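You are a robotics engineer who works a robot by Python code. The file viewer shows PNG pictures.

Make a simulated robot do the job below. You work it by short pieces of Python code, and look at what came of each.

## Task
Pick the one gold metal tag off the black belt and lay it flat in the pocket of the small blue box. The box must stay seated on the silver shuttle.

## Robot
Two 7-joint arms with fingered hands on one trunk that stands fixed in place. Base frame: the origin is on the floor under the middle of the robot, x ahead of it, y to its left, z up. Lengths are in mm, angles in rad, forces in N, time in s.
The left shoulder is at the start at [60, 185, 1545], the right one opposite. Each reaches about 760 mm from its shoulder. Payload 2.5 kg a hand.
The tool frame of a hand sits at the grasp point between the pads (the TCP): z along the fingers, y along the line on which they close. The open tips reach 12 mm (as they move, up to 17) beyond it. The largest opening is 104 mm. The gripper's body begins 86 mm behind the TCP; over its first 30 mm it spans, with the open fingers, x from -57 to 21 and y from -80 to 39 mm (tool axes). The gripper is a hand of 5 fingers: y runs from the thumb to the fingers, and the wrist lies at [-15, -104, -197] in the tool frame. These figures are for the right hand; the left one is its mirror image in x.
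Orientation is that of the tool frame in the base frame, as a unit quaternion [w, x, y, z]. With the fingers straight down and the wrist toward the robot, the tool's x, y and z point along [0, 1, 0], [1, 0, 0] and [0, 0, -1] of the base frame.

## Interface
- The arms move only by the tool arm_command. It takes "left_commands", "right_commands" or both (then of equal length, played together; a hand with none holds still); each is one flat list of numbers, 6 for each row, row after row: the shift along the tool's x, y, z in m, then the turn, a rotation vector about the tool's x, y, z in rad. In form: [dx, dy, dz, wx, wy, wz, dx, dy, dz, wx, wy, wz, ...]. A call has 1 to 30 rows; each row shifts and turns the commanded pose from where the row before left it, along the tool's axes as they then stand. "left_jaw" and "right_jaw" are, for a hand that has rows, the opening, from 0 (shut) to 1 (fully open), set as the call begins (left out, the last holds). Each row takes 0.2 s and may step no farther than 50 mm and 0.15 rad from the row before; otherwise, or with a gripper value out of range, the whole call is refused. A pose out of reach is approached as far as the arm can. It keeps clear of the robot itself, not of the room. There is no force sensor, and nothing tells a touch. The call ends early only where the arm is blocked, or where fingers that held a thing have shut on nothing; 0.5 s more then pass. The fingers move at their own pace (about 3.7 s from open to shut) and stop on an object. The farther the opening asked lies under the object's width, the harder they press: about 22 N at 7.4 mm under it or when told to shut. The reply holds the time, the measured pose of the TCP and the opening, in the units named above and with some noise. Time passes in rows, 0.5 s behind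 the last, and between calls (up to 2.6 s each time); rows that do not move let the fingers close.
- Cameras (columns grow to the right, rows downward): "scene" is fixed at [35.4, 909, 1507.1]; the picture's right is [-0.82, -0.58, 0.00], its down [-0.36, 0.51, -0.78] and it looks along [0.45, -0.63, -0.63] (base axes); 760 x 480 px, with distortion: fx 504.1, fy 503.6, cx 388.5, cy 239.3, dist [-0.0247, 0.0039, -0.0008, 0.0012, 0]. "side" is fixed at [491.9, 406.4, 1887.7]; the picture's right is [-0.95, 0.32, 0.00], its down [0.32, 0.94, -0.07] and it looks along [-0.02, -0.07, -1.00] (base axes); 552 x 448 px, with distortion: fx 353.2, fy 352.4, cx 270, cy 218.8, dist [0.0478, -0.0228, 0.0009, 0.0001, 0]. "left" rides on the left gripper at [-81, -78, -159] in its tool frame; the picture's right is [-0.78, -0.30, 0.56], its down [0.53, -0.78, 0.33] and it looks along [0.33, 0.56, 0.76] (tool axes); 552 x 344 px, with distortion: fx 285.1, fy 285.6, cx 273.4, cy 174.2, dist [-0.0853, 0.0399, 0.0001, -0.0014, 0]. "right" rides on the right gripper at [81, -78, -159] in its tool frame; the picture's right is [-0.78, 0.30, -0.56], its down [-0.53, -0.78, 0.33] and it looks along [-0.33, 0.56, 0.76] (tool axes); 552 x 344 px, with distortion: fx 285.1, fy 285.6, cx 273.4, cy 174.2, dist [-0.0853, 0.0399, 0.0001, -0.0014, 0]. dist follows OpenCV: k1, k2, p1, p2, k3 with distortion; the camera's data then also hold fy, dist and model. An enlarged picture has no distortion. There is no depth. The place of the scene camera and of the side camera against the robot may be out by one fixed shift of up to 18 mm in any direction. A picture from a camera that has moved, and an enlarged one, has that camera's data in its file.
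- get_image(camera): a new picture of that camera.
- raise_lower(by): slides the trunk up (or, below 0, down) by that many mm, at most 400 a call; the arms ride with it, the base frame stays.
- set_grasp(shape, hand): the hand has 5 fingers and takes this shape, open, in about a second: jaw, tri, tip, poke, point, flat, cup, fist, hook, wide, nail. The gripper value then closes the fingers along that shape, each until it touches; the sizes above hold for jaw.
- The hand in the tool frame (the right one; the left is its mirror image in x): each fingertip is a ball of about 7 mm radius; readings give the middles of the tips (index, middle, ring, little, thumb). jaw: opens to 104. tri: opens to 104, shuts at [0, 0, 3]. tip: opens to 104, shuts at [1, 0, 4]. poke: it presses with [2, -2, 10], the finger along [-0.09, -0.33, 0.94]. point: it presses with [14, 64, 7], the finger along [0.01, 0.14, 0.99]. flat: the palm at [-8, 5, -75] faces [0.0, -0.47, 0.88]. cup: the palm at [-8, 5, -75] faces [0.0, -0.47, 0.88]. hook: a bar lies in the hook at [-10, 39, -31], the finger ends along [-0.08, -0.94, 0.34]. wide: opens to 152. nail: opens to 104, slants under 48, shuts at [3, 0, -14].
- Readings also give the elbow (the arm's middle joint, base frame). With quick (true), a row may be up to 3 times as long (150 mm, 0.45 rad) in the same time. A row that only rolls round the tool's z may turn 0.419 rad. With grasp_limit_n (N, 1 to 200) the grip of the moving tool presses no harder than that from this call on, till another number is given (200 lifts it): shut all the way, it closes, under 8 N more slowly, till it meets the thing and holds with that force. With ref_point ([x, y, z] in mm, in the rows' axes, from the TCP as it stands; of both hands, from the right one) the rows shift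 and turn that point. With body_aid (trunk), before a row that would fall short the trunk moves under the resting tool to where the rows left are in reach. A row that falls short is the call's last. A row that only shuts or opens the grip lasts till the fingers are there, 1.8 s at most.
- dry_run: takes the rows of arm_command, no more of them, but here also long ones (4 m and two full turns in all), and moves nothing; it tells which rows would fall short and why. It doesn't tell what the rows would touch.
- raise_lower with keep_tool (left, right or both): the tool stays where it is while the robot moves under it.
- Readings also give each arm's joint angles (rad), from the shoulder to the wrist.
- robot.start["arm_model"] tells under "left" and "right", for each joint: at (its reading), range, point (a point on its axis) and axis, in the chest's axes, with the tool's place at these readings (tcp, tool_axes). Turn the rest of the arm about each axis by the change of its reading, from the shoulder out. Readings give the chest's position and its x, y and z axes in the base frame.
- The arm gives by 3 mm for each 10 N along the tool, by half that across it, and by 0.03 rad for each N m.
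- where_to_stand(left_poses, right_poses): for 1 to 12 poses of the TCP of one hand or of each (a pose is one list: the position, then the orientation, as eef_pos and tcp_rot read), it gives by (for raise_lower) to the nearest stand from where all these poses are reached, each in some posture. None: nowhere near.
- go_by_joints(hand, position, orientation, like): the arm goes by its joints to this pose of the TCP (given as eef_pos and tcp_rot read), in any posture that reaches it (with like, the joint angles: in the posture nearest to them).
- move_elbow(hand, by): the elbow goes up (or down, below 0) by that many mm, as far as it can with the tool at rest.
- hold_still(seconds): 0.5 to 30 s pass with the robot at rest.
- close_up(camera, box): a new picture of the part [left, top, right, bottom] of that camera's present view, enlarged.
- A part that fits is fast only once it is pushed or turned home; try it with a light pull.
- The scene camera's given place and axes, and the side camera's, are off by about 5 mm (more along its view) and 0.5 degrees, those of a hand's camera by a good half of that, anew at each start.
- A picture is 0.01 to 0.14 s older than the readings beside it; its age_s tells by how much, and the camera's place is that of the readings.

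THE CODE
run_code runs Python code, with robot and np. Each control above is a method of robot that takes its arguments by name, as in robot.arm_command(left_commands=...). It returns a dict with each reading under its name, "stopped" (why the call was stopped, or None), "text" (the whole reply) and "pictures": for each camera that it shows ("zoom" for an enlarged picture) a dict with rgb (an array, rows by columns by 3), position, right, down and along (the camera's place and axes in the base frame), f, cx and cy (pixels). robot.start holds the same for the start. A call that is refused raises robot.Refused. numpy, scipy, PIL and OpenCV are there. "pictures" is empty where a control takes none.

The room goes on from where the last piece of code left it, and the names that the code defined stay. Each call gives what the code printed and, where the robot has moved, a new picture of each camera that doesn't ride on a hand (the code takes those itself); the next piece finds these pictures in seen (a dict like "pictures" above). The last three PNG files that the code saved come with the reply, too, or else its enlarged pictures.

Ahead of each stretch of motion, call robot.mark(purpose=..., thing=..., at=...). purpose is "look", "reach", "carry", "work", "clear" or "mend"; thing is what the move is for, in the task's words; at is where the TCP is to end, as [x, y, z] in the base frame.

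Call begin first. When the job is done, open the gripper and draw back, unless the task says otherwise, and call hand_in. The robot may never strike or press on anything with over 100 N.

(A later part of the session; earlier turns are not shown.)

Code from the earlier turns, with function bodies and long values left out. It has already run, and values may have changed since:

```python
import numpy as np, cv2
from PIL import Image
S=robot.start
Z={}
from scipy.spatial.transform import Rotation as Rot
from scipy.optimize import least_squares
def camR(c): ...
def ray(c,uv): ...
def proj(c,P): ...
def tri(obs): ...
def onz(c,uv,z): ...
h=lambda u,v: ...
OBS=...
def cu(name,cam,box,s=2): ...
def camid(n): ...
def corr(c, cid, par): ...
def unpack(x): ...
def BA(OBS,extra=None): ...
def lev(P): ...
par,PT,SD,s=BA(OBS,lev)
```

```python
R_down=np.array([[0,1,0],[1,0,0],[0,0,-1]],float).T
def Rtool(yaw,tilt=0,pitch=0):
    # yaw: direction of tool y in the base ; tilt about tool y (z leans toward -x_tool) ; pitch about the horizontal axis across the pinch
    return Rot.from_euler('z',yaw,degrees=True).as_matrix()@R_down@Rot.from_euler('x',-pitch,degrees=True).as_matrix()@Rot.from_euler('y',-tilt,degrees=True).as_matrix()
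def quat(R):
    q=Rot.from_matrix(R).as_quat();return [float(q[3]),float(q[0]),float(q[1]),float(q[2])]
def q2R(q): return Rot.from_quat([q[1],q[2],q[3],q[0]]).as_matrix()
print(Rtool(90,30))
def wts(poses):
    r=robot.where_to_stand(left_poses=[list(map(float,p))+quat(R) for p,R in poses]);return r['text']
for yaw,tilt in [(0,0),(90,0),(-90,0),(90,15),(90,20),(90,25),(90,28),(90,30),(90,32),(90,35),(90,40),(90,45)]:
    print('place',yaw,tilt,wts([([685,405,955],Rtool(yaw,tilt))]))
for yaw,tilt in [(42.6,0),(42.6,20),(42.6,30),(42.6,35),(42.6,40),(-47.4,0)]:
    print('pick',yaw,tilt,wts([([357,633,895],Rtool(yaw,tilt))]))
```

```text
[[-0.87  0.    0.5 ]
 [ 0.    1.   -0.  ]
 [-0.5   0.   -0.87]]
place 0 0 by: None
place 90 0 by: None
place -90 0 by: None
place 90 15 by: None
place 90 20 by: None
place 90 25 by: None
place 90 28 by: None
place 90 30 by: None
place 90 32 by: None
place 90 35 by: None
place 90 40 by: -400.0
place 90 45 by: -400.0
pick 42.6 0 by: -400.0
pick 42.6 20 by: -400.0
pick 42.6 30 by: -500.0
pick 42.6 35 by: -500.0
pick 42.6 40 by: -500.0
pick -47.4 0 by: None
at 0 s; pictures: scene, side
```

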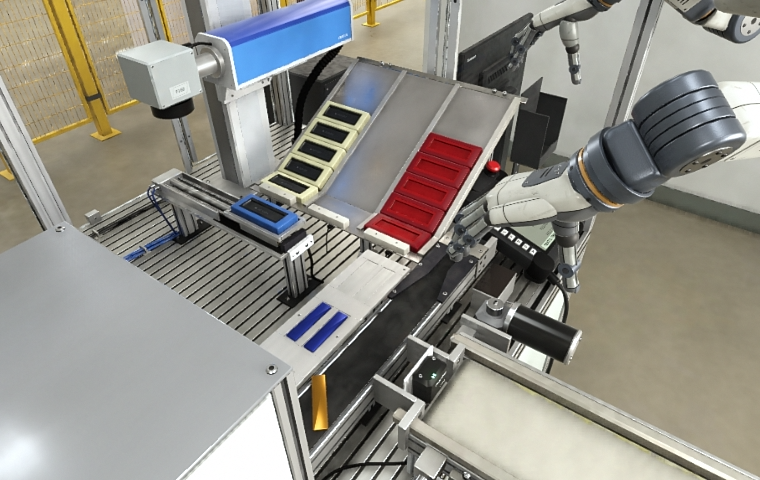

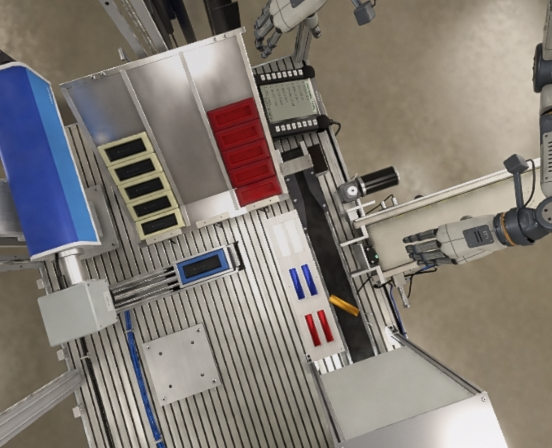

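```python
AM=S['arm_model']
def fk(q,hand='left',chest=(0.5,0,1545.4)):
    m=AM[hand];R=np.eye(3);t=np.zeros(3);pts=[]
    for i in range(7):
        p=np.array(m['point'][i]);a=np.array(m['axis'][i]);a=a/np.linalg.norm(a)
        pts.append(R@p+t+chest)
        Ri=Rot.from_rotvec(a*(q[i]-m['at'][i])).as_matrix()
        t=R@(p-Ri@p)+t;R=R@Ri
    return R@np.array(m['tcp'])+t+chest,R@np.array(m['tool_axes']).T,np.array(pts)
def ik(p,R,q0,hand='left',chest=(0.5,0,1545.4),w=0.3):
    m=AM[hand];rg=np.array(m['range']);q0=np.clip(q0,rg[:,0]+1e-3,rg[:,1]-1e-3)
    def f(q):
        P,Rr,_=fk(q,hand,chest)
        return np.r_[P-p,300*Rot.from_matrix(Rr@R.T).as_rotvec(),w*(q-q0)]
    s=least_squares(f,q0,bounds=(rg[:,0],rg[:,1]))
    return s.x,np.linalg.norm(s.fun[:6])
qL=np.array(S['left_joint angles']);qR=np.array(S['right_joint angles'])
P,R,pts=fk(qL);print(P,R,pts);Wl=R.T@(pts[5]-P);print('wrist in tool',Wl)
for e in [0.035,0.1,0.2,0.3,0.4,0.5,0.6,0.7]:
    q=qL.copy();q[3]=e;_,_,pts=fk(q);print(e,np.linalg.norm(pts[5]-pts[1]))
sh=np.array([60.5,185])
for yaw in [0,20,45,60,70,80,90]:
    for pitch in [-10,0,10,20,30,40]:
        print(yaw,pitch,[int(np.linalg.norm((np.array([685,405,955])+Rtool(yaw,t,pitch)@Wl)[:2]-sh)) for t in [0,10,20,25,30,35,40,45]])
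```

```text
[ 165.4   500.27 1150.61] [[ 0.  1. -0.]
 [ 1. -0.  0.]
 [ 0. -0. -1.]] [[  60.5   126.2  1545.4 ]
 [  60.5   185.   1545.4 ]
 [  23.21  209.06 1477.62]
 [ -55.15  283.29 1321.16]
 [ -23.57  362.76 1318.56]
 [  60.99  515.17 1347.97]
 [  94.07  515.21 1304.06]]
wrist in tool [  15.   -104.52 -197.3 ]
0.035 530.6103052908663
0.1 531.327775886962
0.2 531.3361207157532
0.3 530.0168783930775
0.4 527.373349910176
0.5 523.4121499784166
0.6 518.1431907010076
0.7 511.57965712022406
0 -10 [603, 616, 629, 636, 642, 647, 653, 657]
0 0 [570, 585, 601, 608, 616, 624, 631, 638]
0 10 [541, 557, 575, 584, 594, 603, 612, 621]
0 20 [515, 533, 553, 564, 575, 586, 597, 607]
0 30 [494, 514, 536, 548, 560, 573, 585, 597]
0 40 [479, 499, 524, 537, 550, 564, 577, 591]
20 -10 [593, 593, 595, 595, 596, 597, 598, 598]
20 0 [557, 559, 562, 564, 567, 570, 572, 575]
20 10 [524, 527, 533, 536, 541, 545, 550, 555]
20 20 [496, 500, 507, 512, 518, 525, 531, 539]
20 30 [472, 477, 487, 493, 500, 509, 517, 526]
20 40 [455, 460, 472, 479, 488, 497, 508, 519]
45 -10 [593, 578, 563, 557, 550, 544, 539, 534]
45 0 [562, 546, 533, 527, 522, 518, 514, 511]
45 10 [533, 518, 506, 501, 497, 494, 492, 491]
45 20 [509, 493, 482, 478, 476, 474, 474, 474]
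45 30 [489, 474, 463, 460, 459, 459, 460, 462]
45 40 [475, 459, 450, 448, 447, 448, 451, 455]
60 -10 [601, 577, 554, 544, 534, 524, 515, 507]
60 0 [575, 551, 529, 519, 510, 501, 494, 487]
60 10 [553, 529, 507, 498, 489, 482, 475, 470]
60 20 [535, 510, 489, 480, 472, 466, 460, 456]
60 30 [520, 495, 475, 466, 459, 453, 449, 446]
60 40 [510, 485, 464, 456, 450, 445, 442, 440]
70 -10 [608, 580, 553, 540, 528, 517, 506, 496]
70 0 [588, 560, 533, 521, 509, 498, 488, 479]
70 10 [571, 542, 516, 504, 493, 483, 474, 466]
70 20 [558, 528, 502, 491, 480, 471, 462, 456]
70 30 [547, 518, 492, 480, 470, 461, 454, 448]
70 40 [540, 510, 485, 473, 464, 455, 448, 443]
80 -10 [617, 586, 556, 542, 528, 515, 503, 491]
80 0 [603, 572, 542, 528, 514, 502, 490, 480]
80 10 [592, 560, 530, 516, 503, 491, 480, 471]
80 20 [583, 551, 522, 508, 495, 483, 473, 464]
80 30 [578, 545, 515, 502, 489, 478, 468, 459]
80 40 [574, 541, 511, 498, 485, 474, 464, 456]
90 -10 [628, 594, 562, 547, 533, 519, 506, 494]
90 0 [620, 586, 555, 540, 525, 512, 499, 488]
90 10 [615, 581, 549, 534, 520, 507, 494, 483]
90 20 [611, 578, 546, 531, 517, 503, 491, 480]
90 30 [610, 576, 544, 529, 515, 501, 489, 478]
90 40 [609, 575, 543, 528, 514, 500, 488, 477]
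at 0 s; pictures: none, as the robot has not moved
```

```python
def rows_from(p0,R0,poses):
    out=[];p=np.array(p0,float);R=R0
    for p1,R1 in poses:
        out+=list(R.T@(np.array(p1)-p)/1000)+list(Rot.from_matrix(R.T@R1).as_rotvec())
        p=np.array(p1,float);R=R1
    return [float(a) for a in out]
pL=np.array(S['left_eef_pos']);RL=q2R(S['left_tcp_rot'])
for tilt in [20,26,28,30,32,34,36,38,40]:
    R=Rtool(90,tilt);wz=(R@Wl)[2]
    r=robot.dry_run(left_commands=rows_from(pL,RL,[([400,500,1300],Rtool(60,tilt)),([685,405,1545-wz],R)]))
    print(tilt,r['text'],'\n')
```

```text
20 left hand would fall short: row 2 (row 2: the arm is stretched; short by 22.0 mm and 0.035 rad; no clear posture reaches the last pose from here; it does with the tool turned by [0.0, -0.524, 0.0] rad about the base axes; with body_aid the robot looks for a place from which the rows are in reach)
left fingertips at the last pose, as now bent (base frame): [[690.0, 463.0, 1367.0], [675.0, 464.0, 1360.0], [657.0, 465.0, 1358.0], [637.0, 462.0, 1370.0], [684.0, 346.0, 1366.0]] 

26 left hand would fall short: row 2 (row 2: the arm is stretched; short by 4.0 mm and 0.0 rad; no clear posture reaches the last pose from here; it does with the tool turned by [0.0, -0.524, 0.0] rad about the base axes; with body_aid the robot looks for a place from which the rows are in reach)
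left fingertips at the last pose, as now bent (base frame): [[690.0, 463.0, 1377.0], [676.0, 464.0, 1368.0], [659.0, 465.0, 1365.0], [637.0, 462.0, 1375.0], [684.0, 346.0, 1375.0]] 

28 every row is in reach
left fingertips at the last pose, as now bent (base frame): [[690.0, 463.0, 1381.0], [676.0, 464.0, 1372.0], [659.0, 465.0, 1367.0], [637.0, 462.0, 1377.0], [684.0, 346.0, 1379.0]] 

30 every row is in reach
left fingertips at the last pose, as now bent (base frame): [[690.0, 463.0, 1385.0], [676.0, 464.0, 1375.0], [659.0, 465.0, 1370.0], [637.0, 462.0, 1379.0], [684.0, 346.0, 1383.0]] 

32 every row is in reach
left fingertips at the last pose, as now bent (base frame): [[690.0, 463.0, 1389.0], [676.0, 464.0, 1379.0], [660.0, 465.0, 1373.0], [637.0, 462.0, 1381.0], [685.0, 346.0, 1387.0]] 

34 every row is in reach
left fingertips at the last pose, as now bent (base frame): [[690.0, 463.0, 1393.0], [677.0, 464.0, 1383.0], [660.0, 465.0, 1377.0], [637.0, 462.0, 1384.0], [685.0, 346.0, 1391.0]] 

36 every row is in reach
left fingertips at the last pose, as now bent (base frame): [[690.0, 463.0, 1398.0], [677.0, 464.0, 1387.0], [661.0, 465.0, 1380.0], [638.0, 462.0, 1387.0], [685.0, 346.0, 1395.0]] 

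38 every row is in reach
left fingertips at the last pose, as now bent (base frame): [[690.0, 463.0, 1403.0], [677.0, 464.0, 1391.0], [662.0, 465.0, 1384.0], [638.0, 462.0, 1390.0], [685.0, 346.0, 1400.0]] 

40 every row is in reach
left fingertips at the last pose, as now bent (base frame): [[690.0, 463.0, 1408.0], [678.0, 464.0, 1396.0], [662.0, 465.0, 1388.0], [638.0, 462.0, 1393.0], [685.0, 346.0, 1405.0]]
at 0 s; pictures: scene, side
```

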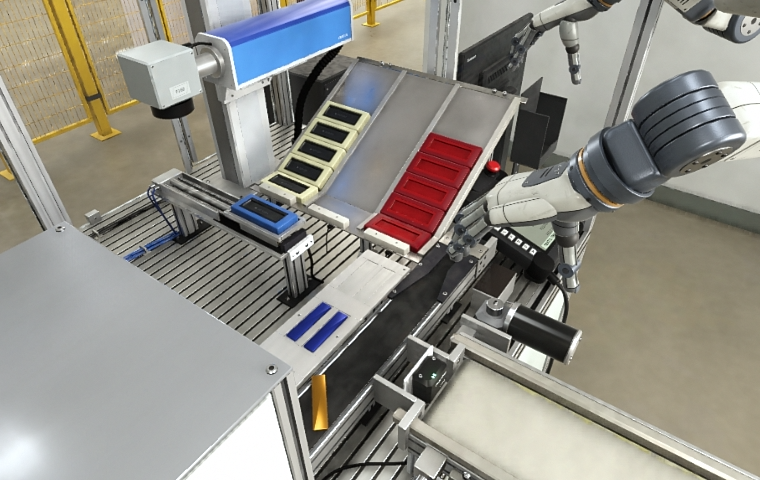

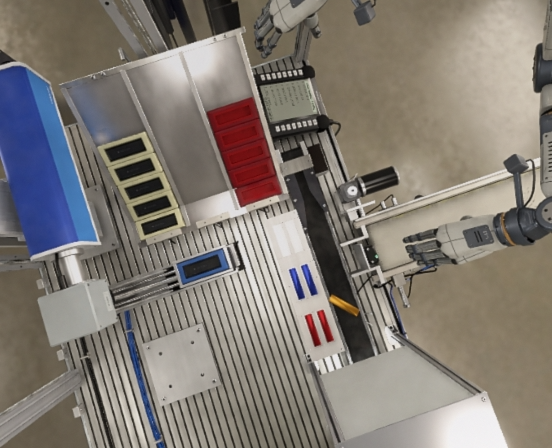

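```python
cu('t_r','side',[200,0,420,170]);cu('s_r','scene',[440,0,759,220]);cu('s_f','scene',[430,170,620,310]);
```

```text
at 0 s; pictures: t_r.png, s_r.png, s_f.png
```

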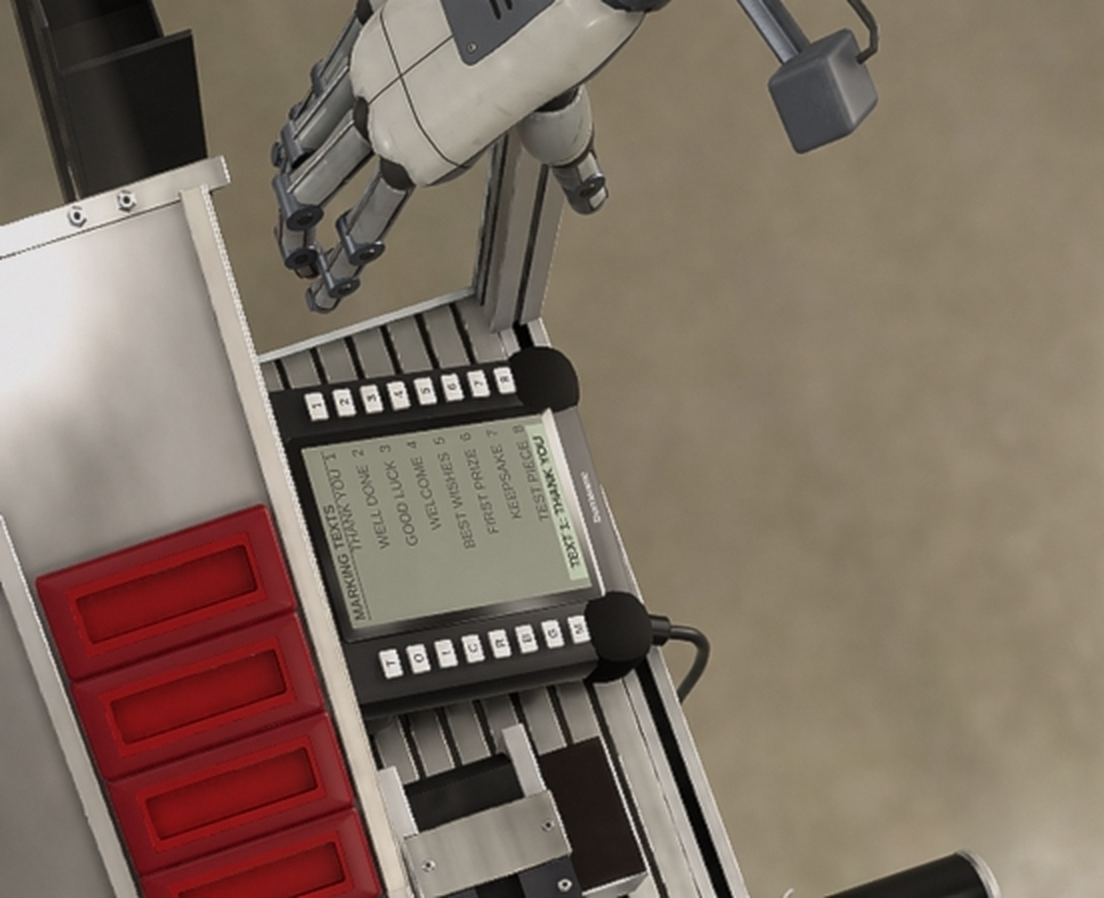

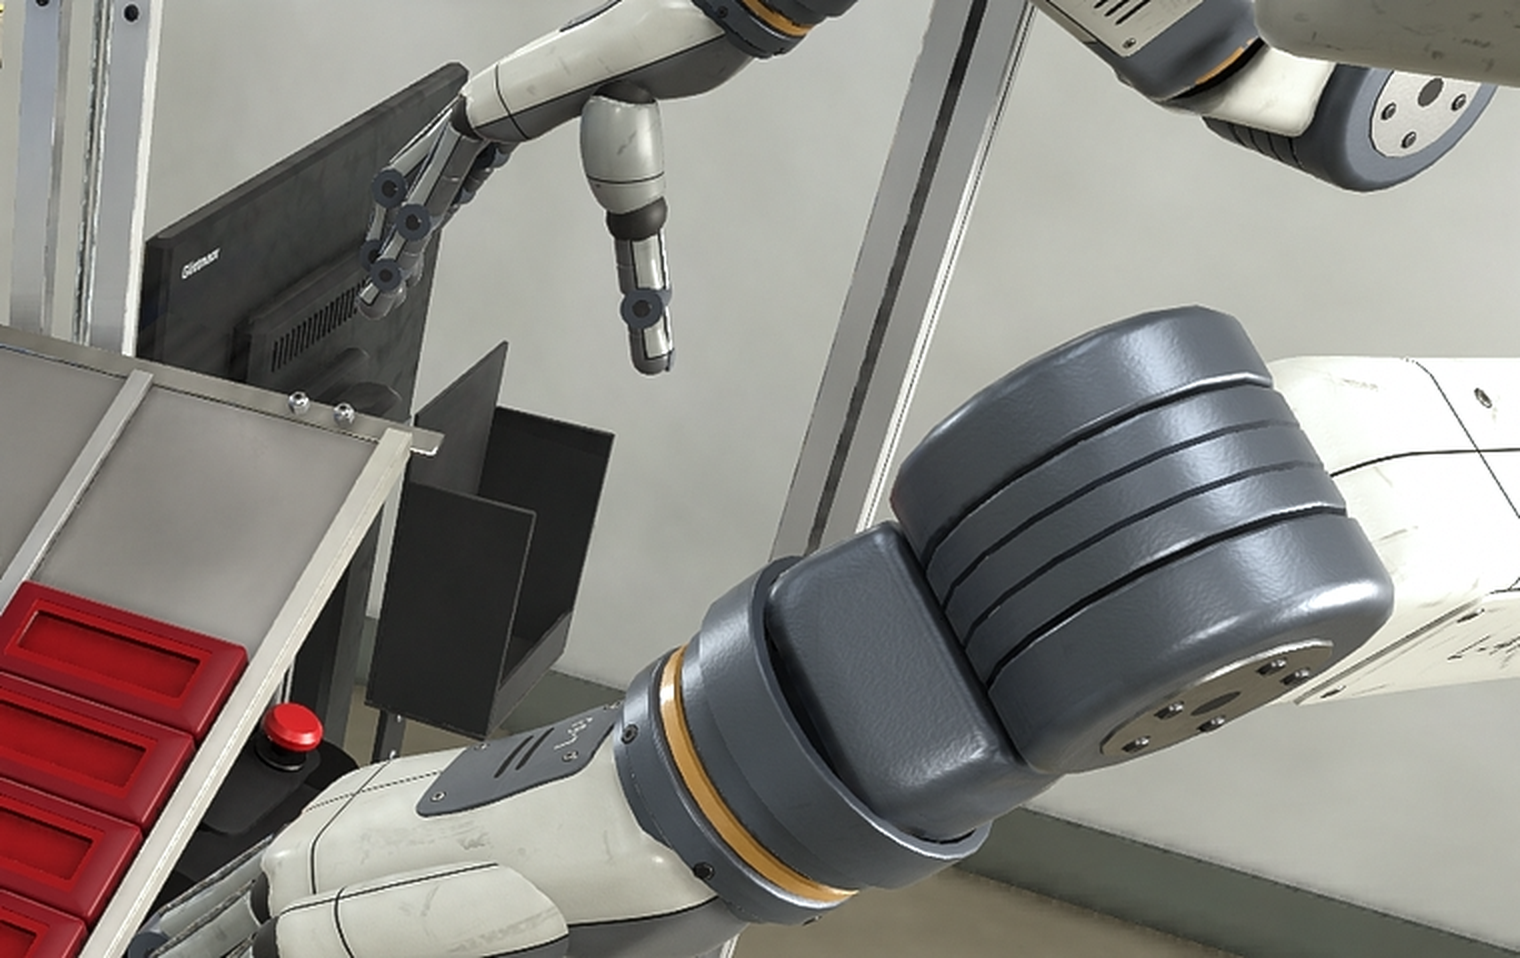

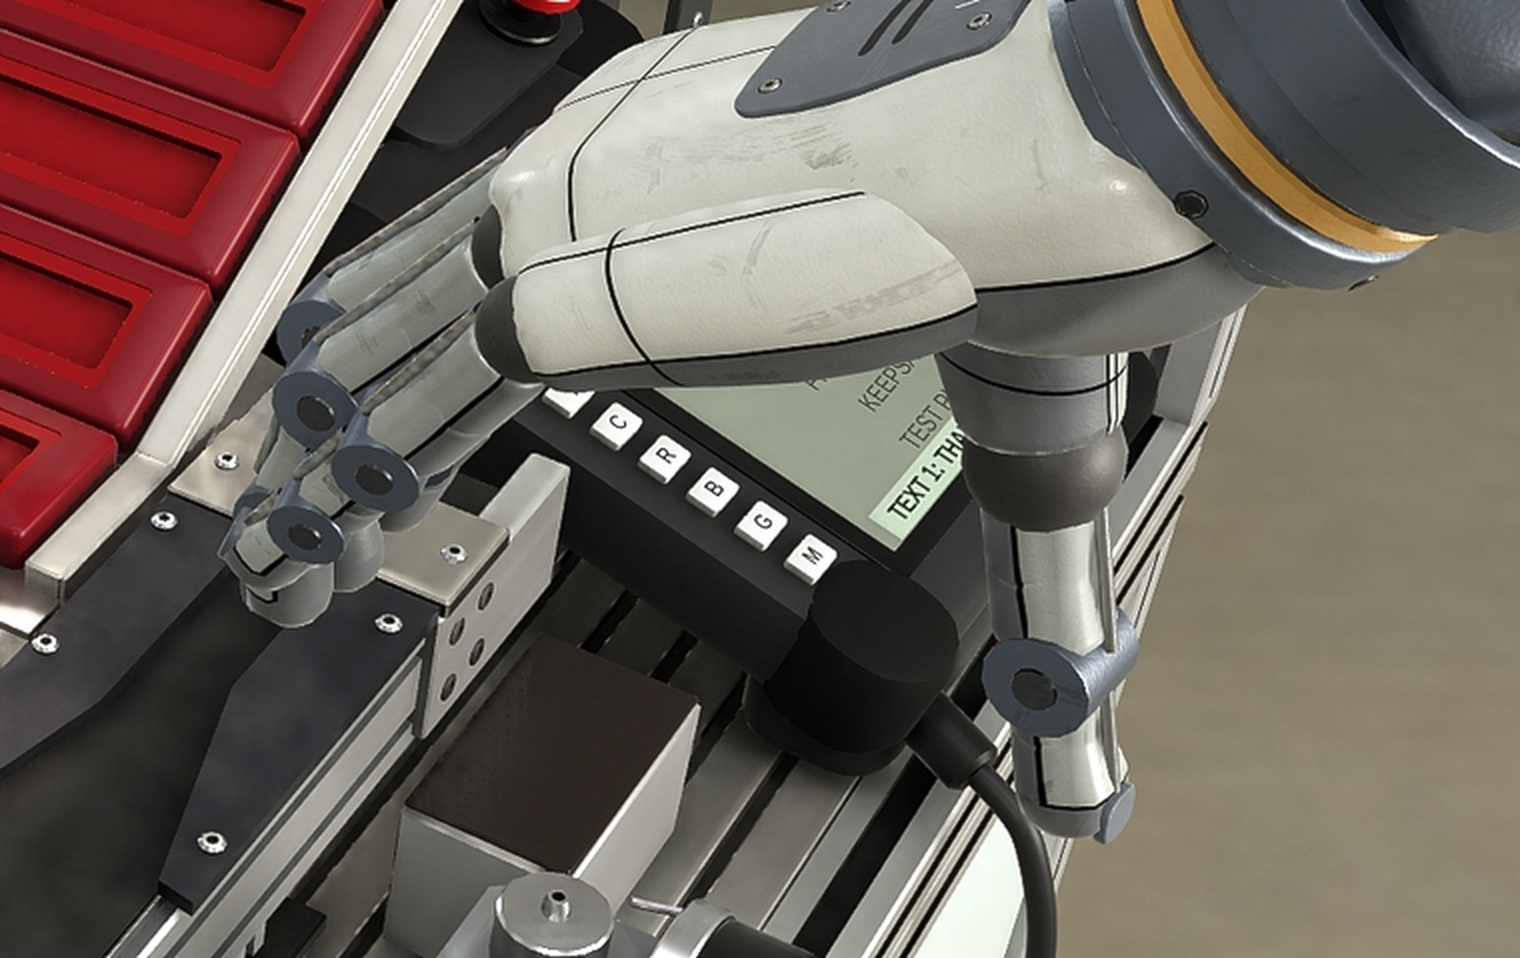

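```python
C=lambda n: corr(Z[n],n[0],par)
for uv in [(493,330),(540,318),(475,290)]: print('post base',onz(C('t_r'),h(*uv),785))
for uv in [(935,0),(1030,0),(775,550),(865,530)]:
    o,d=ray(C('s_r'),h(*uv))
    print([o+d*(y-o[1])/d[1] for y in (-80,-120)])
print('chute corner',*tri([(C('t_r'),h(226,157)),(C('s_r'),h(444,435))]))
pR=np.array(S['right_eef_pos']);RR=q2R(S['right_tcp_rot'])
for nm,p,R,tips in [('R',pR,RR,S['right_fingertips']),('L',pL,RL,S['left_fingertips'])]:
    T=p+np.array(tips)@R.T
    for n in (['t_r','s_r'] if nm=='R' else ['s_f','t_env']): print(nm,n,proj(C(n),T)*2+.5)
cu('s_th','scene',[550,260,600,300],1);cu('l_th','left',[270,260,350,340]);
```

```text
post base [ 222.76 -120.08  785.  ]
post base [ 191.49 -118.    785.  ]
post base [ 225.04 -148.98  785.  ]
[array([ 216.03,  -80.  , 1297.09]), array([ 222.77, -120.  , 1288.41])]
[array([ 182.76,  -80.  , 1301.53]), array([ 188.15, -120.  , 1293.03])]
[array([ 215.5 ,  -80.  , 1064.63]), array([ 222.21, -120.  , 1046.55])]
[array([ 181.17,  -80.  , 1083.85]), array([ 186.5 , -120.  , 1066.54])]
chute corner [ 387.72 -108.44 1067.52] [0.08 0.08]
R t_r [[325.45 297.45]
 [310.26 261.24]
 [298.18 216.7 ]
 [290.57 155.09]
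 [587.76 194.93]]
R s_r [[371.47 304.1 ]
 [385.76 293.32]
 [405.24 272.5 ]
 [430.46 218.98]
 [650.53 357.35]]
L s_f [[ 386.6   517.09]
 [ 330.88  572.46]
 [ 277.77  609.14]
 [ 255.9   575.14]
 [1067.38  814.79]]
L t_env [[550.19  85.73]
 [558.68 117.39]
 [572.82 150.1 ]
 [602.34 177.22]
 [764.66  25.9 ]]
at 0 s; pictures: s_th.png, l_th.png
```

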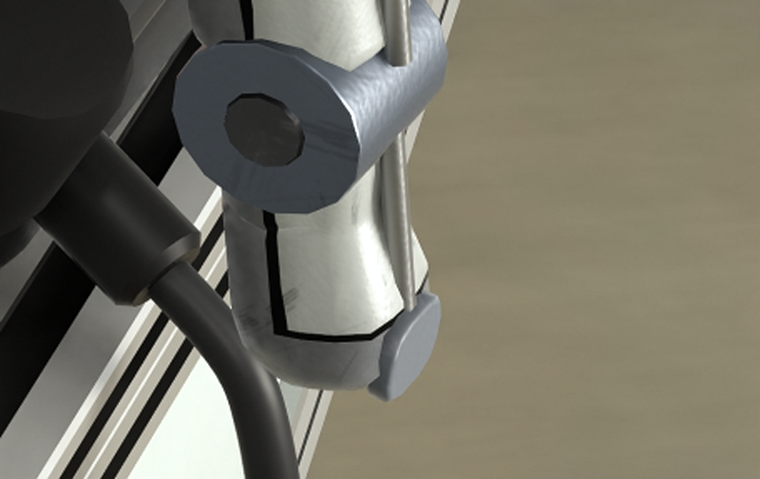

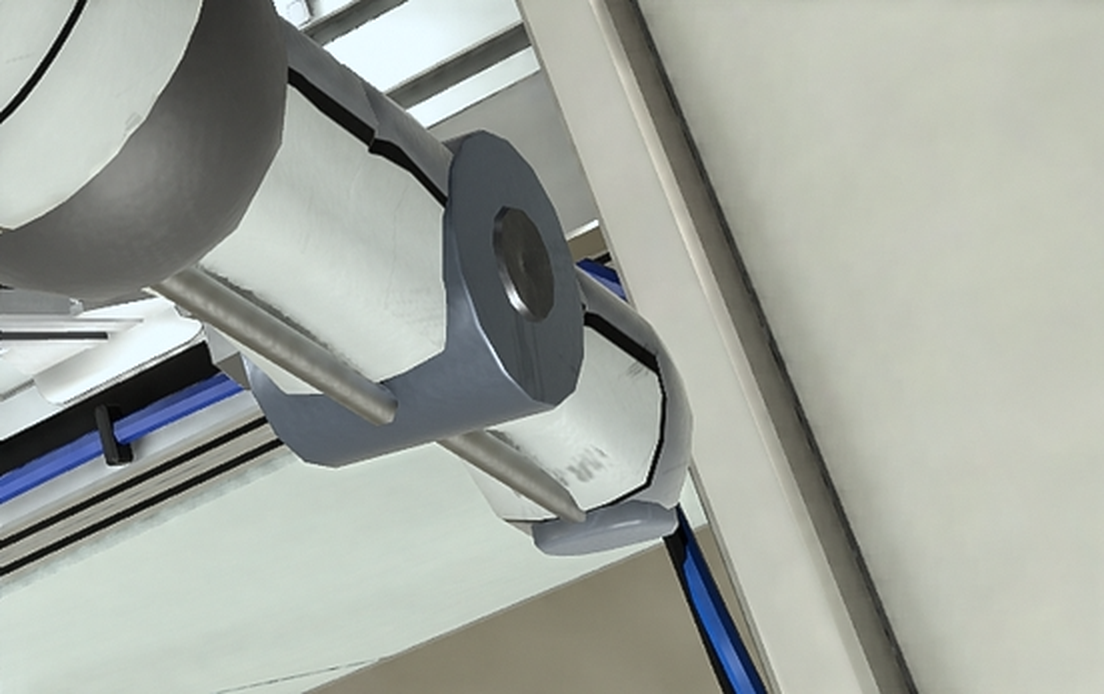

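```python
print(r.keys())
def jac(q,hand,chest):
    P,R,_=fk(q,hand,chest);J=np.zeros((6,7))
    for i in range(7):
        d=q.copy();d[i]+=1e-5;P2,R2,_=fk(d,hand,chest)
        J[:3,i]=(P2-P)/1e-5;J[3:,i]=300*Rot.from_matrix(R2@R.T).as_rotvec()/1e-5
    return P,R,J
def step(q,p,R,hand,chest,n=6):
    q=q.copy()
    for _ in range(n):
        P,Rr,J=jac(q,hand,chest);e=np.r_[p-P,300*Rot.from_matrix(R@Rr.T).as_rotvec()]
        q+=J.T@np.linalg.solve(J@J.T+4*np.eye(6),e)
    return q,np.linalg.norm(e)
def segd(a,b,c):
    t=np.clip((c-a)@(b-a)/((b-a)@(b-a)),0,1);return np.linalg.norm(a+t*(b-a)-c)
post=[np.array(c) for c in [(190,-118),(190,-150),(222,-118)]]
for hand,q,p,R in [('right',qR,pR,RR),('left',qL,pL,RL)]:
    for dz in range(0,401,10):
        ch=np.array([.5,0,1545.4-dz]);q,e=step(q,p,R,hand,ch);pts=fk(q,hand,ch)[2]
        if dz%50==0: print(hand,dz,q,'elbow',pts[3],pts[4],round(e,1),[int(min(segd(pts[i][:2],pts[j][:2],c) for c in post)) for i,j in [(1,3),(3,5)]])
```

```text
dict_keys(['stopped', 'text', 'every row is in reach', 'left fingertips at the last pose, as now bent (base frame)', 'pictures'])
right 0 [ 0.    0.04 -0.9   2.08 -0.47 -1.61  0.79] elbow [  73.82 -181.14 1274.98] [ 124.74 -115.56 1295.53] 0.0 [120, 53]
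right 50 [ 0.07 -0.03 -0.9   2.19 -0.47 -1.8   0.69] elbow [  91.48 -161.47 1227.43] [ 138.25 -100.35 1264.76] 0.0 [99, 52]
right 100 [ 0.17 -0.13 -0.89  2.27 -0.49 -2.    0.6 ] elbow [ 117.61 -135.19 1185.44] [ 157.36  -80.94 1238.3 ] 0.0 [73, 49]
right 150 [ 0.31 -0.24 -0.87  2.31 -0.52 -2.19  0.5 ] elbow [ 150.99 -105.2  1152.99] [ 181.13  -59.44 1218.67] 0.0 [41, 40]
right 200 [ 0.48 -0.36 -0.82  2.3  -0.54 -2.38  0.4 ] elbow [ 187.57  -75.96 1132.6 ] [ 206.75  -38.98 1207.31] 0.0 [33, 42]
right 250 [ 0.69 -0.47 -0.73  2.25 -0.56 -2.53  0.32] elbow [ 221.66  -51.73 1123.39] [ 230.41  -22.41 1203.27] 0.0 [30, 66]
right 300 [ 0.92 -0.55 -0.61  2.17 -0.58 -2.65  0.24] elbow [ 248.5   -34.61 1121.46] [ 248.97  -11.01 1203.67] 0.0 [28, 87]
right 350 [ 1.15 -0.6  -0.48  2.05 -0.58 -2.72  0.19] elbow [ 265.75  -24.18 1122.39] [ 260.94   -4.3  1205.45] 0.0 [27, 103]
right 400 [ 1.38 -0.64 -0.33  1.9  -0.57 -2.76  0.15] elbow [ 273.15  -18.84 1123.19] [ 266.23   -1.07 1206.57] 0.0 [26, 111]
left 0 [-0.5   0.3   1.22  1.67  1.14 -1.41 -1.06] elbow [ -54.97  282.79 1320.85] [ -23.31  362.22 1317.93] 0.0 [329, 469]
left 50 [-0.54  0.35  1.29  1.8   1.18 -1.52 -0.94] elbow [ -62.03  294.81 1280.34] [ -27.67  372.39 1291.32] 0.0 [329, 483]
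left 100 [-0.57  0.42  1.37  1.88  1.24 -1.63 -0.82] elbow [ -65.14  312.17 1242.02] [ -29.4   385.93 1266.53] 0.0 [329, 500]
left 150 [-0.59  0.51  1.47  1.94  1.32 -1.73 -0.7 ] elbow [ -64.21  334.02 1206.83] [ -28.44  402.22 1244.09] 0.0 [329, 518]
left 200 [-0.61  0.62  1.57  1.95  1.4  -1.83 -0.59] elbow [ -59.13  358.94 1175.83] [ -24.71  420.24 1224.59] 0.0 [329, 538]
left 250 [-0.64  0.76  1.68  1.94  1.48 -1.93 -0.48] elbow [ -49.82  384.89 1149.82] [ -18.15  438.61 1208.38] 0.0 [329, 557]
left 300 [-0.66  0.91  1.8   1.88  1.54 -2.03 -0.38] elbow [ -36.01  409.57 1128.89] [  -8.5   455.85 1195.38] 0.0 [329, 573]
left 350 [-0.69  1.07  1.92  1.79  1.58 -2.14 -0.3 ] elbow [ -16.91  430.89 1112.55] [   4.89  470.65 1185.1 ] 0.0 [329, 586]
left 400 [-0.71  1.25  2.06  1.67  1.56 -2.26 -0.24] elbow [   9.04  447.01 1100.41] [  23.3   481.84 1177.24] 0.0 [329, 593]
at 0 s; pictures: none, as the robot has not moved
```

```python
robot.mark(purpose='reach',thing='gold metal tag',at=[357,633,903])
r=robot.set_grasp(shape='tip',hand='left');print(r['text'])
last=r
cu('s_f2','scene',[430,170,620,310]);cu('t_f2','side',[390,200,490,280]);cu('l_f2','left',[170,100,380,343]);
```

```text
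clock: 0.9
left_eef_pos: [165.3, 499.8, 1149.2]
left_tcp_rot: [-0.001, 0.707, 0.708, -0.001]
left_width: 103.4
left_shape: tip
left_fingertips: [[0.3, 57.2, 3.1], [8.8, -4.4, -42.6], [25.5, -8.2, -50.3], [37.3, -9.1, -55.8], [0.3, -59.9, 1.9]]
left_joint angles: [-0.503, 0.3, 1.223, 1.674, 1.143, -1.415, -1.061]
left_elbow: [-55.2, 285.1, 1319.9]
right_eef_pos: [324.5, 24.1, 1179.7]
right_tcp_rot: [0.0, 0.708, 0.707, 0.0]
right_width: 103.8
right_shape: jaw
right_fingertips: [[6.6, 58.5, 3.2], [-10.6, 59.4, 3.9], [-28.2, 58.7, -0.1], [-42.6, 56.6, -19.5], [-0.3, -59.3, 2.4]]
right_joint angles: [0.005, 0.042, -0.904, 2.082, -0.468, -1.618, 0.784]
right_elbow: [74.6, -181.2, 1274.3]
trunk travel left (down, up): [-940.0, 0.0]
chest position: [0.5, -0.1, 1545.4]
chest axes: [[1.0, 0.0, 0.0], [0.0, 1.0, 0.0], [0.0, 0.0, 1.0]]
at 1 s; pictures: scene, side, s_f2.png, t_f2.png, l_f2.png
```

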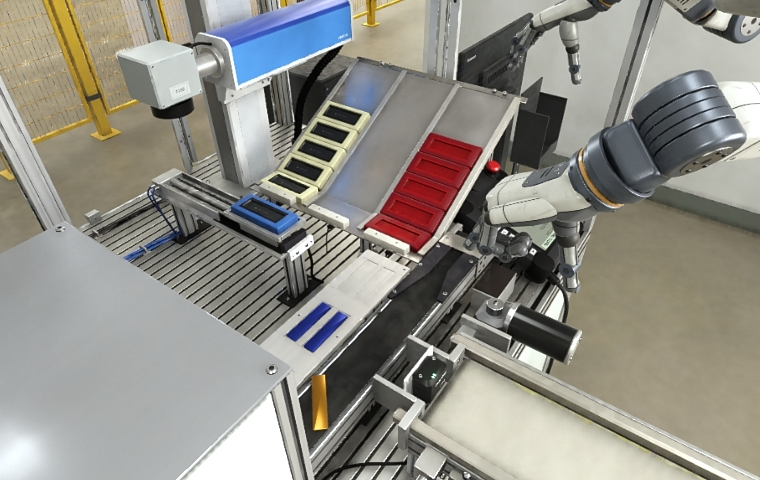

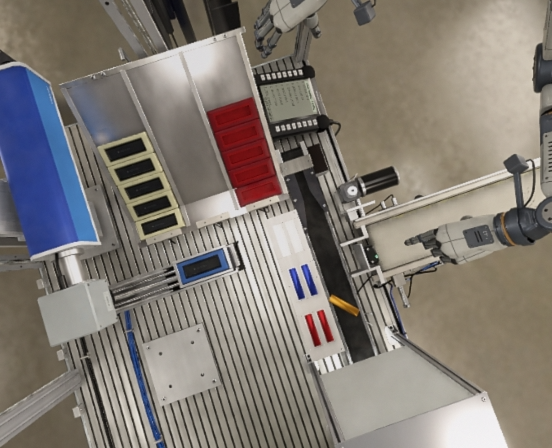

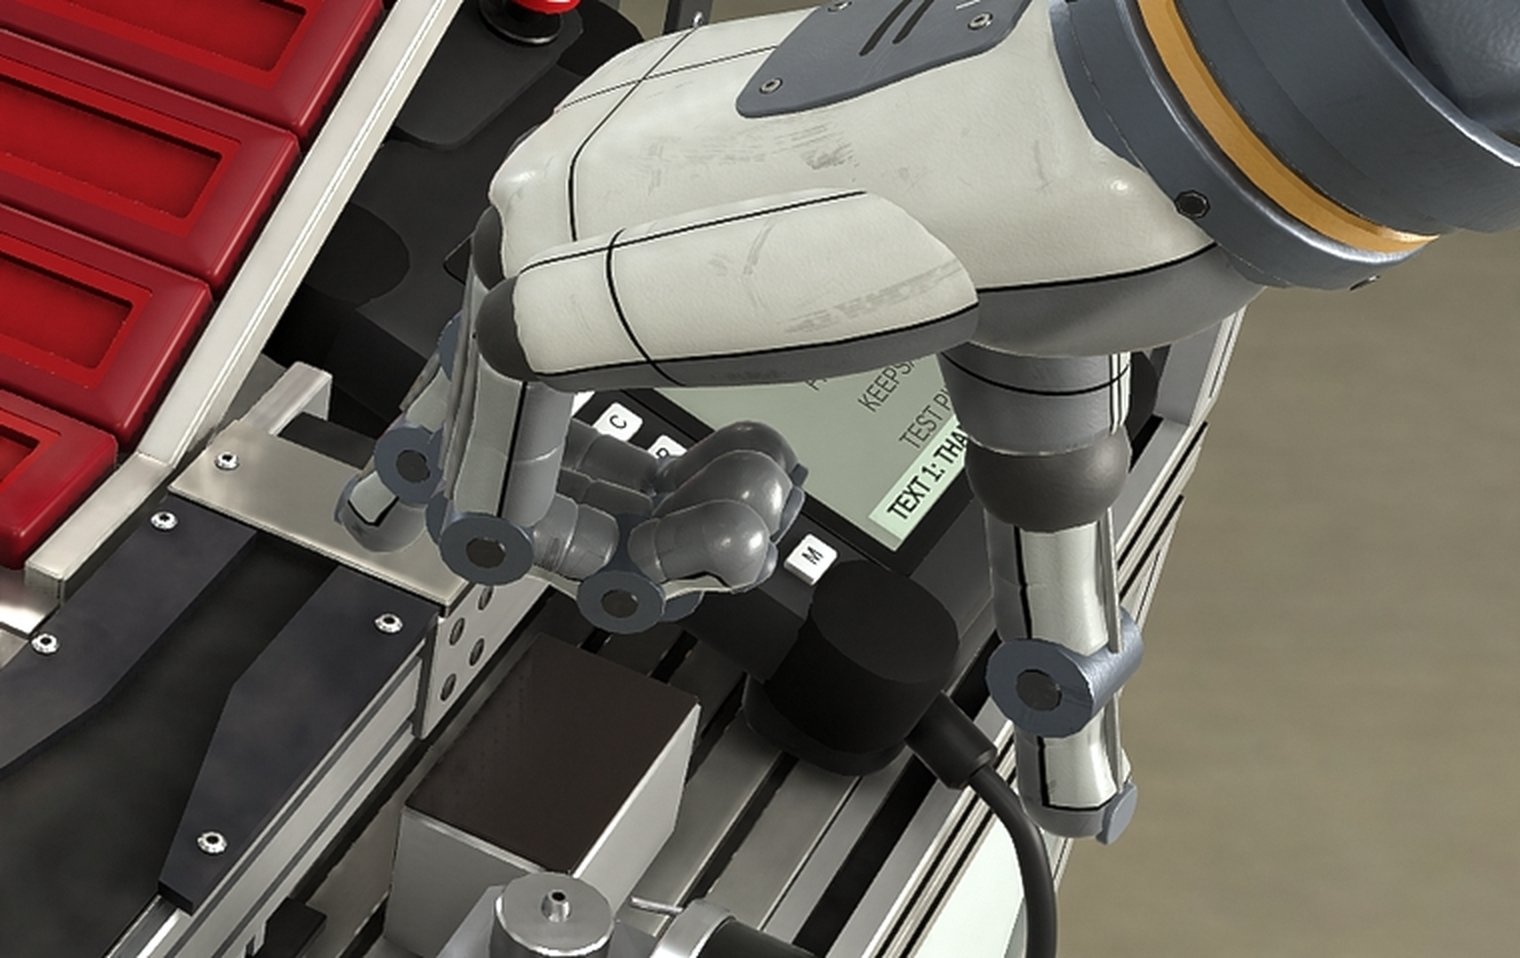

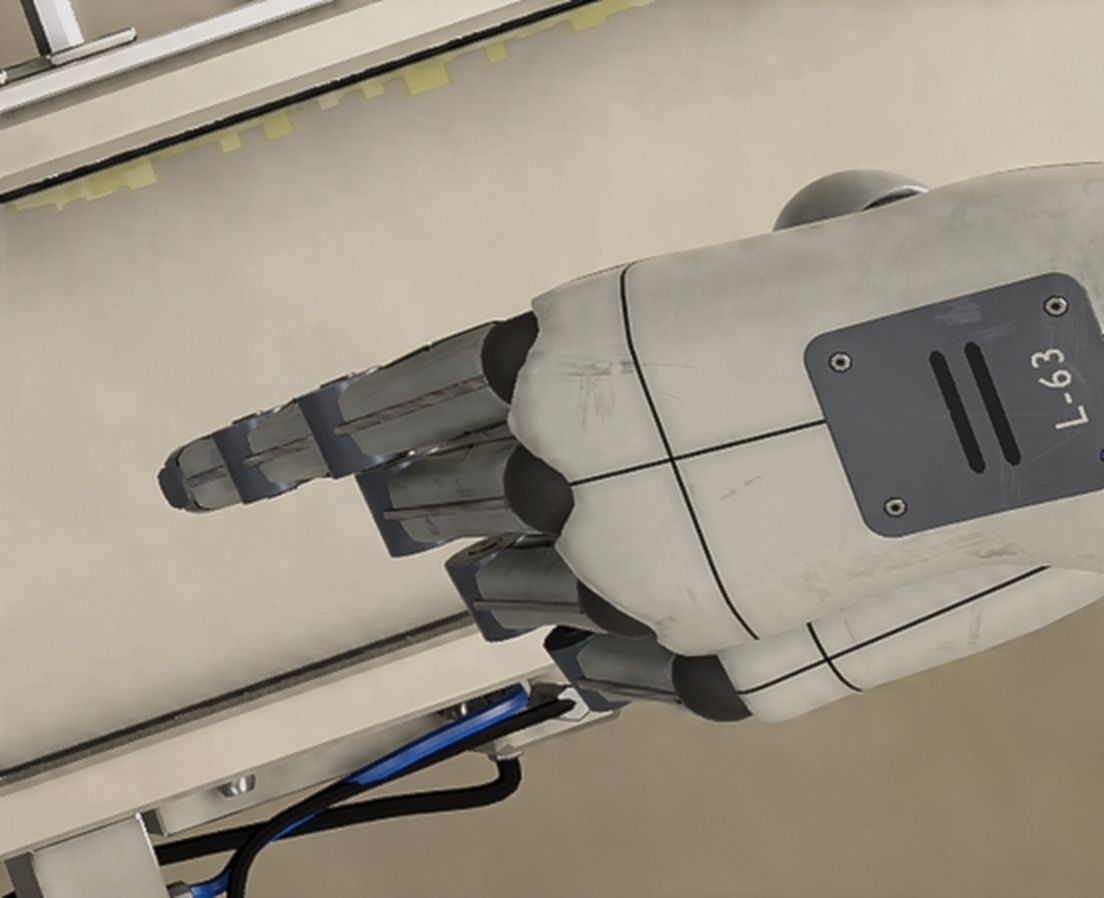

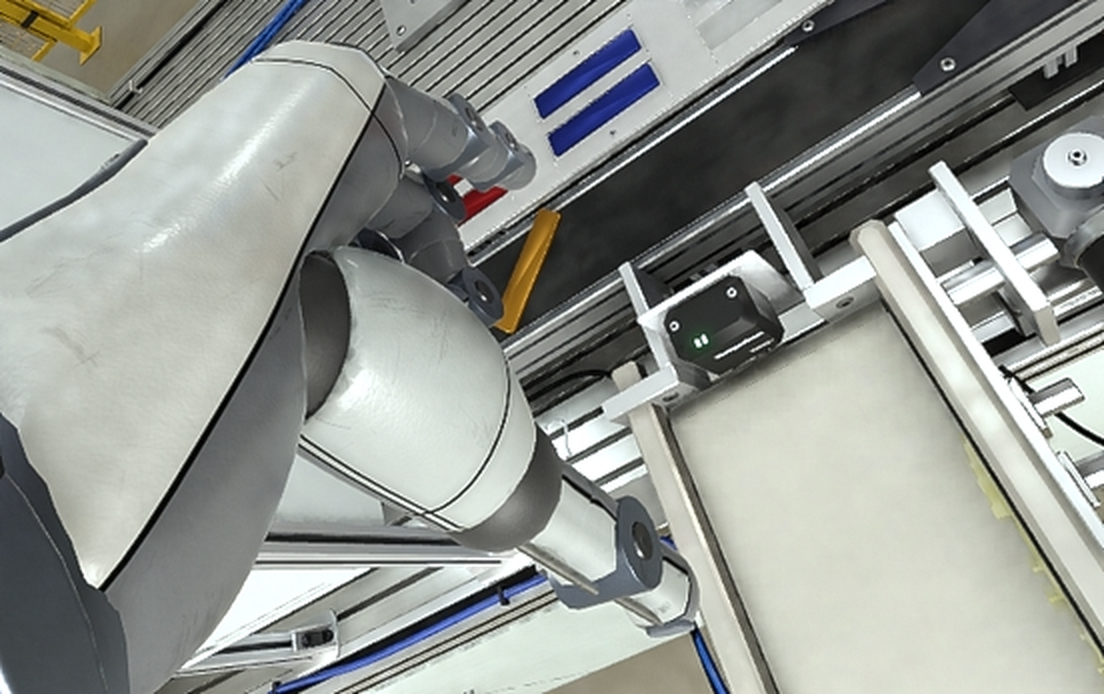

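```python
pL=np.array(last['left_eef_pos']);RL=q2R(last['left_tcp_rot'])
print(proj(C('s_f2'),pL+np.array(last['left_fingertips'])@RL.T)*2+.5)
for nm,uv,x in [('lPIP',(485,551),53),('lDIP',(620,600),48),('ltip',(735,550),37.3),('thumb',(1072,792),0.3),('itip',(378,512),0.3),('rDIP',(655,590),34)]:
    o,d=ray(C('s_f2'),h(*uv));o=RL.T@(o-pL);d=RL.T@d;P=o+d*(x-o[0])/d[0]
    print(nm,P,'height rel TCP at 30',(Rtool(90,30)@(P+[0,0,8]))[2])
# right arm tuck
Wr=RR.T@(fk(qR,'right')[2][5]-pR);print(Wr)
from scipy.spatial.transform import Slerp
def ease(n):
    t=np.arange(1,n+1)/n;return t-0.5*np.sin(2*np.pi*t)/(2*np.pi)
def wpath(p0,R0,w1,R1,W,n):
    sl=Slerp([0,1],Rot.from_matrix([R0,R1]));w0=p0+R0@W;out=[]
    for s in ease(n):
        R=sl(min(s,1)).as_matrix();out.append((w0+(w1-w0)*s-R@W,R))
    return out
for w1,ang in [((185,10,1440),90),((190,10,1450),85)]:
    R1=Rot.from_euler('y',-ang,degrees=True).as_matrix()@RR
    q=qR.copy();ch=np.array([.5,0,1545.4])
    for p,R in wpath(pR,RR,np.array(w1),R1,Wr,16):
        q,e=step(q,p,R,'right',ch);pts=fk(q,'right',ch)[2]
        print(q,'tcp',p,'el',pts[3],'cam',p+R@[81,-78,-159],[int(min(segd(pts[i][:2],pts[j][:2],c) for c in post)) for i,j in [(1,3),(3,5)]])
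    print(p+np.array(S['right_fingertips'])@R.T-[0,0,390])
```

```text
[[ 370.5   538.43]
 [ 746.53  482.84]
 [ 734.3   511.31]
 [ 713.16  527.71]
 [1068.19  814.58]]
lPIP [ 53.    17.4  -49.91] height rel TCP at 30 9.792210911326181
lDIP [ 48.    -1.41 -46.39] height rel TCP at 30 9.24970330807588
ltip [ 37.3  -12.77 -53.5 ] height rel TCP at 30 20.752960744025376
thumb [  0.3  -59.5   -2.61] height rel TCP at 30 -4.82178886202352
itip [ 0.3  56.43 -2.95] height rel TCP at 30 -4.52511092471301
rDIP [ 34.    -1.75 -38.41] height rel TCP at 30 9.338908663029873
[ -14.58 -104.53 -197.87]
[ 0.01  0.05 -0.91  2.09 -0.5  -1.59  0.79] tcp [ 333.2    24.11 1187.21] el [  76.43 -182.9  1275.1 ] cam [ 247.42  105.22 1342.09] [118, 52]
[ 0.03  0.06 -0.93  2.1  -0.53 -1.57  0.8 ] tcp [ 342.81   24.12 1196.41] el [  79.43 -184.83 1275.29] cam [ 248.25  105.23 1346.09] [115, 51]
[ 0.04  0.07 -0.94  2.11 -0.58 -1.54  0.82] tcp [ 354.08   24.14 1208.6 ] el [  83.19 -187.1  1275.58] cam [ 249.13  105.25 1351.18] [113, 49]
[ 0.06  0.08 -0.96  2.12 -0.63 -1.51  0.83] tcp [ 367.16   24.16 1225.04] el [  87.94 -189.74 1276.06] cam [ 249.99  105.27 1357.78] [109, 47]
[ 0.08  0.09 -0.99  2.14 -0.7  -1.47  0.85] tcp [ 381.41   24.18 1246.73] el [  93.8  -192.69 1276.79] cam [ 250.66  105.29 1366.1 ] [105, 45]
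[ 0.11  0.1  -1.01  2.16 -0.79 -1.43  0.88] tcp [ 395.51   24.21 1274.07] el [ 100.76 -195.76 1277.85] cam [ 250.86  105.32 1376.17] [100, 42]
[ 0.14  0.11 -1.04  2.18 -0.89 -1.39  0.9 ] tcp [ 407.69   24.24 1306.58] el [ 108.63 -198.74 1279.29] cam [ 250.31  105.35 1387.7 ] [94, 39]
[ 0.18  0.13 -1.07  2.2  -0.99 -1.35  0.93] tcp [ 416.32   24.27 1342.8 ] el [ 117.15 -201.42 1281.12] cam [ 248.81  105.38 1400.15] [89, 36]
[ 0.21  0.14 -1.1   2.22 -1.1  -1.32  0.95] tcp [ 420.39   24.3  1380.41] el [ 125.97 -203.66 1283.32] cam [ 246.33  105.41 1412.79] [83, 32]
[ 0.25  0.14 -1.13  2.23 -1.2  -1.28  0.97] tcp [ 419.91   24.33 1416.84] el [ 134.7  -205.43 1285.79] cam [ 243.04  105.44 1424.83] [78, 28]
[ 0.28  0.15 -1.15  2.25 -1.29 -1.26  0.99] tcp [ 415.77   24.35 1449.8 ] el [ 142.94 -206.75 1288.4 ] cam [ 239.29  105.46 1435.63] [73, 25]
[ 0.31  0.15 -1.18  2.26 -1.37 -1.24  1.01] tcp [ 409.43   24.38 1477.84] el [ 150.34 -207.69 1290.97] cam [ 235.49  105.49 1444.79] [70, 22]
[ 0.34  0.16 -1.2   2.27 -1.44 -1.22  1.02] tcp [ 402.31   24.4  1500.52] el [ 156.68 -208.32 1293.36] cam [ 231.98  105.51 1452.2 ] [67, 19]
[ 0.36  0.16 -1.21  2.28 -1.49 -1.21  1.03] tcp [ 395.39   24.41 1518.33] el [ 161.93 -208.74 1295.46] cam [ 228.92  105.52 1458.03] [65, 17]
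[ 0.38  0.16 -1.22  2.29 -1.53 -1.2   1.04] tcp [ 389.     24.42 1532.46] el [ 166.3  -209.02 1297.31] cam [ 226.28  105.53 1462.67] [63, 15]
[ 0.39  0.16 -1.24  2.3  -1.57 -1.19  1.05] tcp [ 382.87   24.43 1544.55] el [ 170.2  -209.22 1299.03] cam [ 223.87  105.54 1466.66] [62, 13]
[[ 386.07   30.95 1213.06]
 [ 386.77   13.75 1213.93]
 [ 382.77   -3.85 1213.21]
 [ 363.37  -18.25 1211.09]
 [ 385.27   24.22 1095.25]]
[ 0.01  0.05 -0.91  2.09 -0.49 -1.6   0.79] tcp [ 332.83   24.11 1187.21] el [  76.47 -182.65 1275.1 ] cam [ 247.47  105.22 1342.33] [118, 52]
[ 0.03  0.06 -0.93  2.1  -0.53 -1.58  0.8 ] tcp [ 342.04   24.12 1196.35] el [  79.54 -184.29 1275.29] cam [ 248.37  105.23 1346.59] [115, 51]
[ 0.04  0.06 -0.94  2.11 -0.57 -1.55  0.81] tcp [ 352.89   24.14 1208.37] el [  83.38 -186.22 1275.59] cam [ 249.36  105.25 1352.  ] [112, 49]
[ 0.06  0.07 -0.96  2.12 -0.62 -1.52  0.82] tcp [ 365.57   24.16 1224.49] el [  88.26 -188.45 1276.07] cam [ 250.39  105.27 1358.95] [108, 47]
[ 0.08  0.08 -0.98  2.14 -0.68 -1.49  0.84] tcp [ 379.53   24.18 1245.61] el [  94.31 -190.93 1276.81] cam [ 251.29  105.29 1367.68] [104, 45]
[ 0.11  0.09 -1.    2.16 -0.76 -1.45  0.86] tcp [ 393.6    24.21 1272.11] el [ 101.53 -193.48 1277.88] cam [ 251.84  105.32 1378.19] [98, 42]
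[ 0.14  0.1  -1.03  2.18 -0.85 -1.42  0.88] tcp [ 406.17   24.24 1303.54] el [ 109.74 -195.9  1279.36] cam [ 251.78  105.35 1390.2 ] [92, 38]
[ 0.18  0.11 -1.06  2.2  -0.94 -1.38  0.9 ] tcp [ 415.74   24.27 1338.53] el [ 118.64 -198.   1281.26] cam [ 250.89  105.38 1403.14] [86, 34]
[ 0.22  0.12 -1.08  2.22 -1.04 -1.34  0.91] tcp [ 421.3    24.3  1374.95] el [ 127.84 -199.69 1283.54] cam [ 249.14  105.41 1416.28] [79, 30]
[ 0.25  0.13 -1.11  2.24 -1.13 -1.31  0.93] tcp [ 422.73   24.33 1410.36] el [ 136.9  -200.92 1286.11] cam [ 246.64  105.44 1428.85] [73, 26]
[ 0.29  0.13 -1.13  2.26 -1.21 -1.28  0.94] tcp [ 420.73   24.35 1442.6 ] el [ 145.38 -201.74 1288.81] cam [ 243.7   105.46 1440.17] [68, 23]
[ 0.32  0.13 -1.15  2.27 -1.28 -1.26  0.96] tcp [ 416.52   24.38 1470.21] el [ 152.92 -202.25 1291.47] cam [ 240.64  105.49 1449.82] [64, 19]
[ 0.35  0.13 -1.17  2.28 -1.34 -1.24  0.97] tcp [ 411.33   24.4  1492.7 ] el [ 159.31 -202.53 1293.91] cam [ 237.77  105.51 1457.68] [60, 16]
[ 0.37  0.13 -1.18  2.29 -1.38 -1.23  0.97] tcp [ 406.06   24.41 1510.48] el [ 164.57 -202.66 1296.05] cam [ 235.25  105.52 1463.9 ] [58, 14]
[ 0.39  0.13 -1.19  2.3  -1.42 -1.22  0.98] tcp [ 401.09   24.42 1524.68] el [ 168.92 -202.72 1297.91] cam [ 233.06  105.53 1468.87] [56, 11]
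[ 0.4   0.13 -1.2   2.3  -1.45 -1.21  0.98] tcp [ 396.23   24.43 1536.9 ] el [ 172.78 -202.73 1299.64] cam [ 231.05  105.54 1473.17] [55, 10]
[[ 404.52   30.95 1204.91]
 [ 405.29   13.75 1205.72]
 [ 401.24   -3.85 1205.35]
 [ 381.73  -18.25 1204.93]
 [ 393.45   24.22 1087.62]]
at 1 s; pictures: none, as the robot has not moved
```

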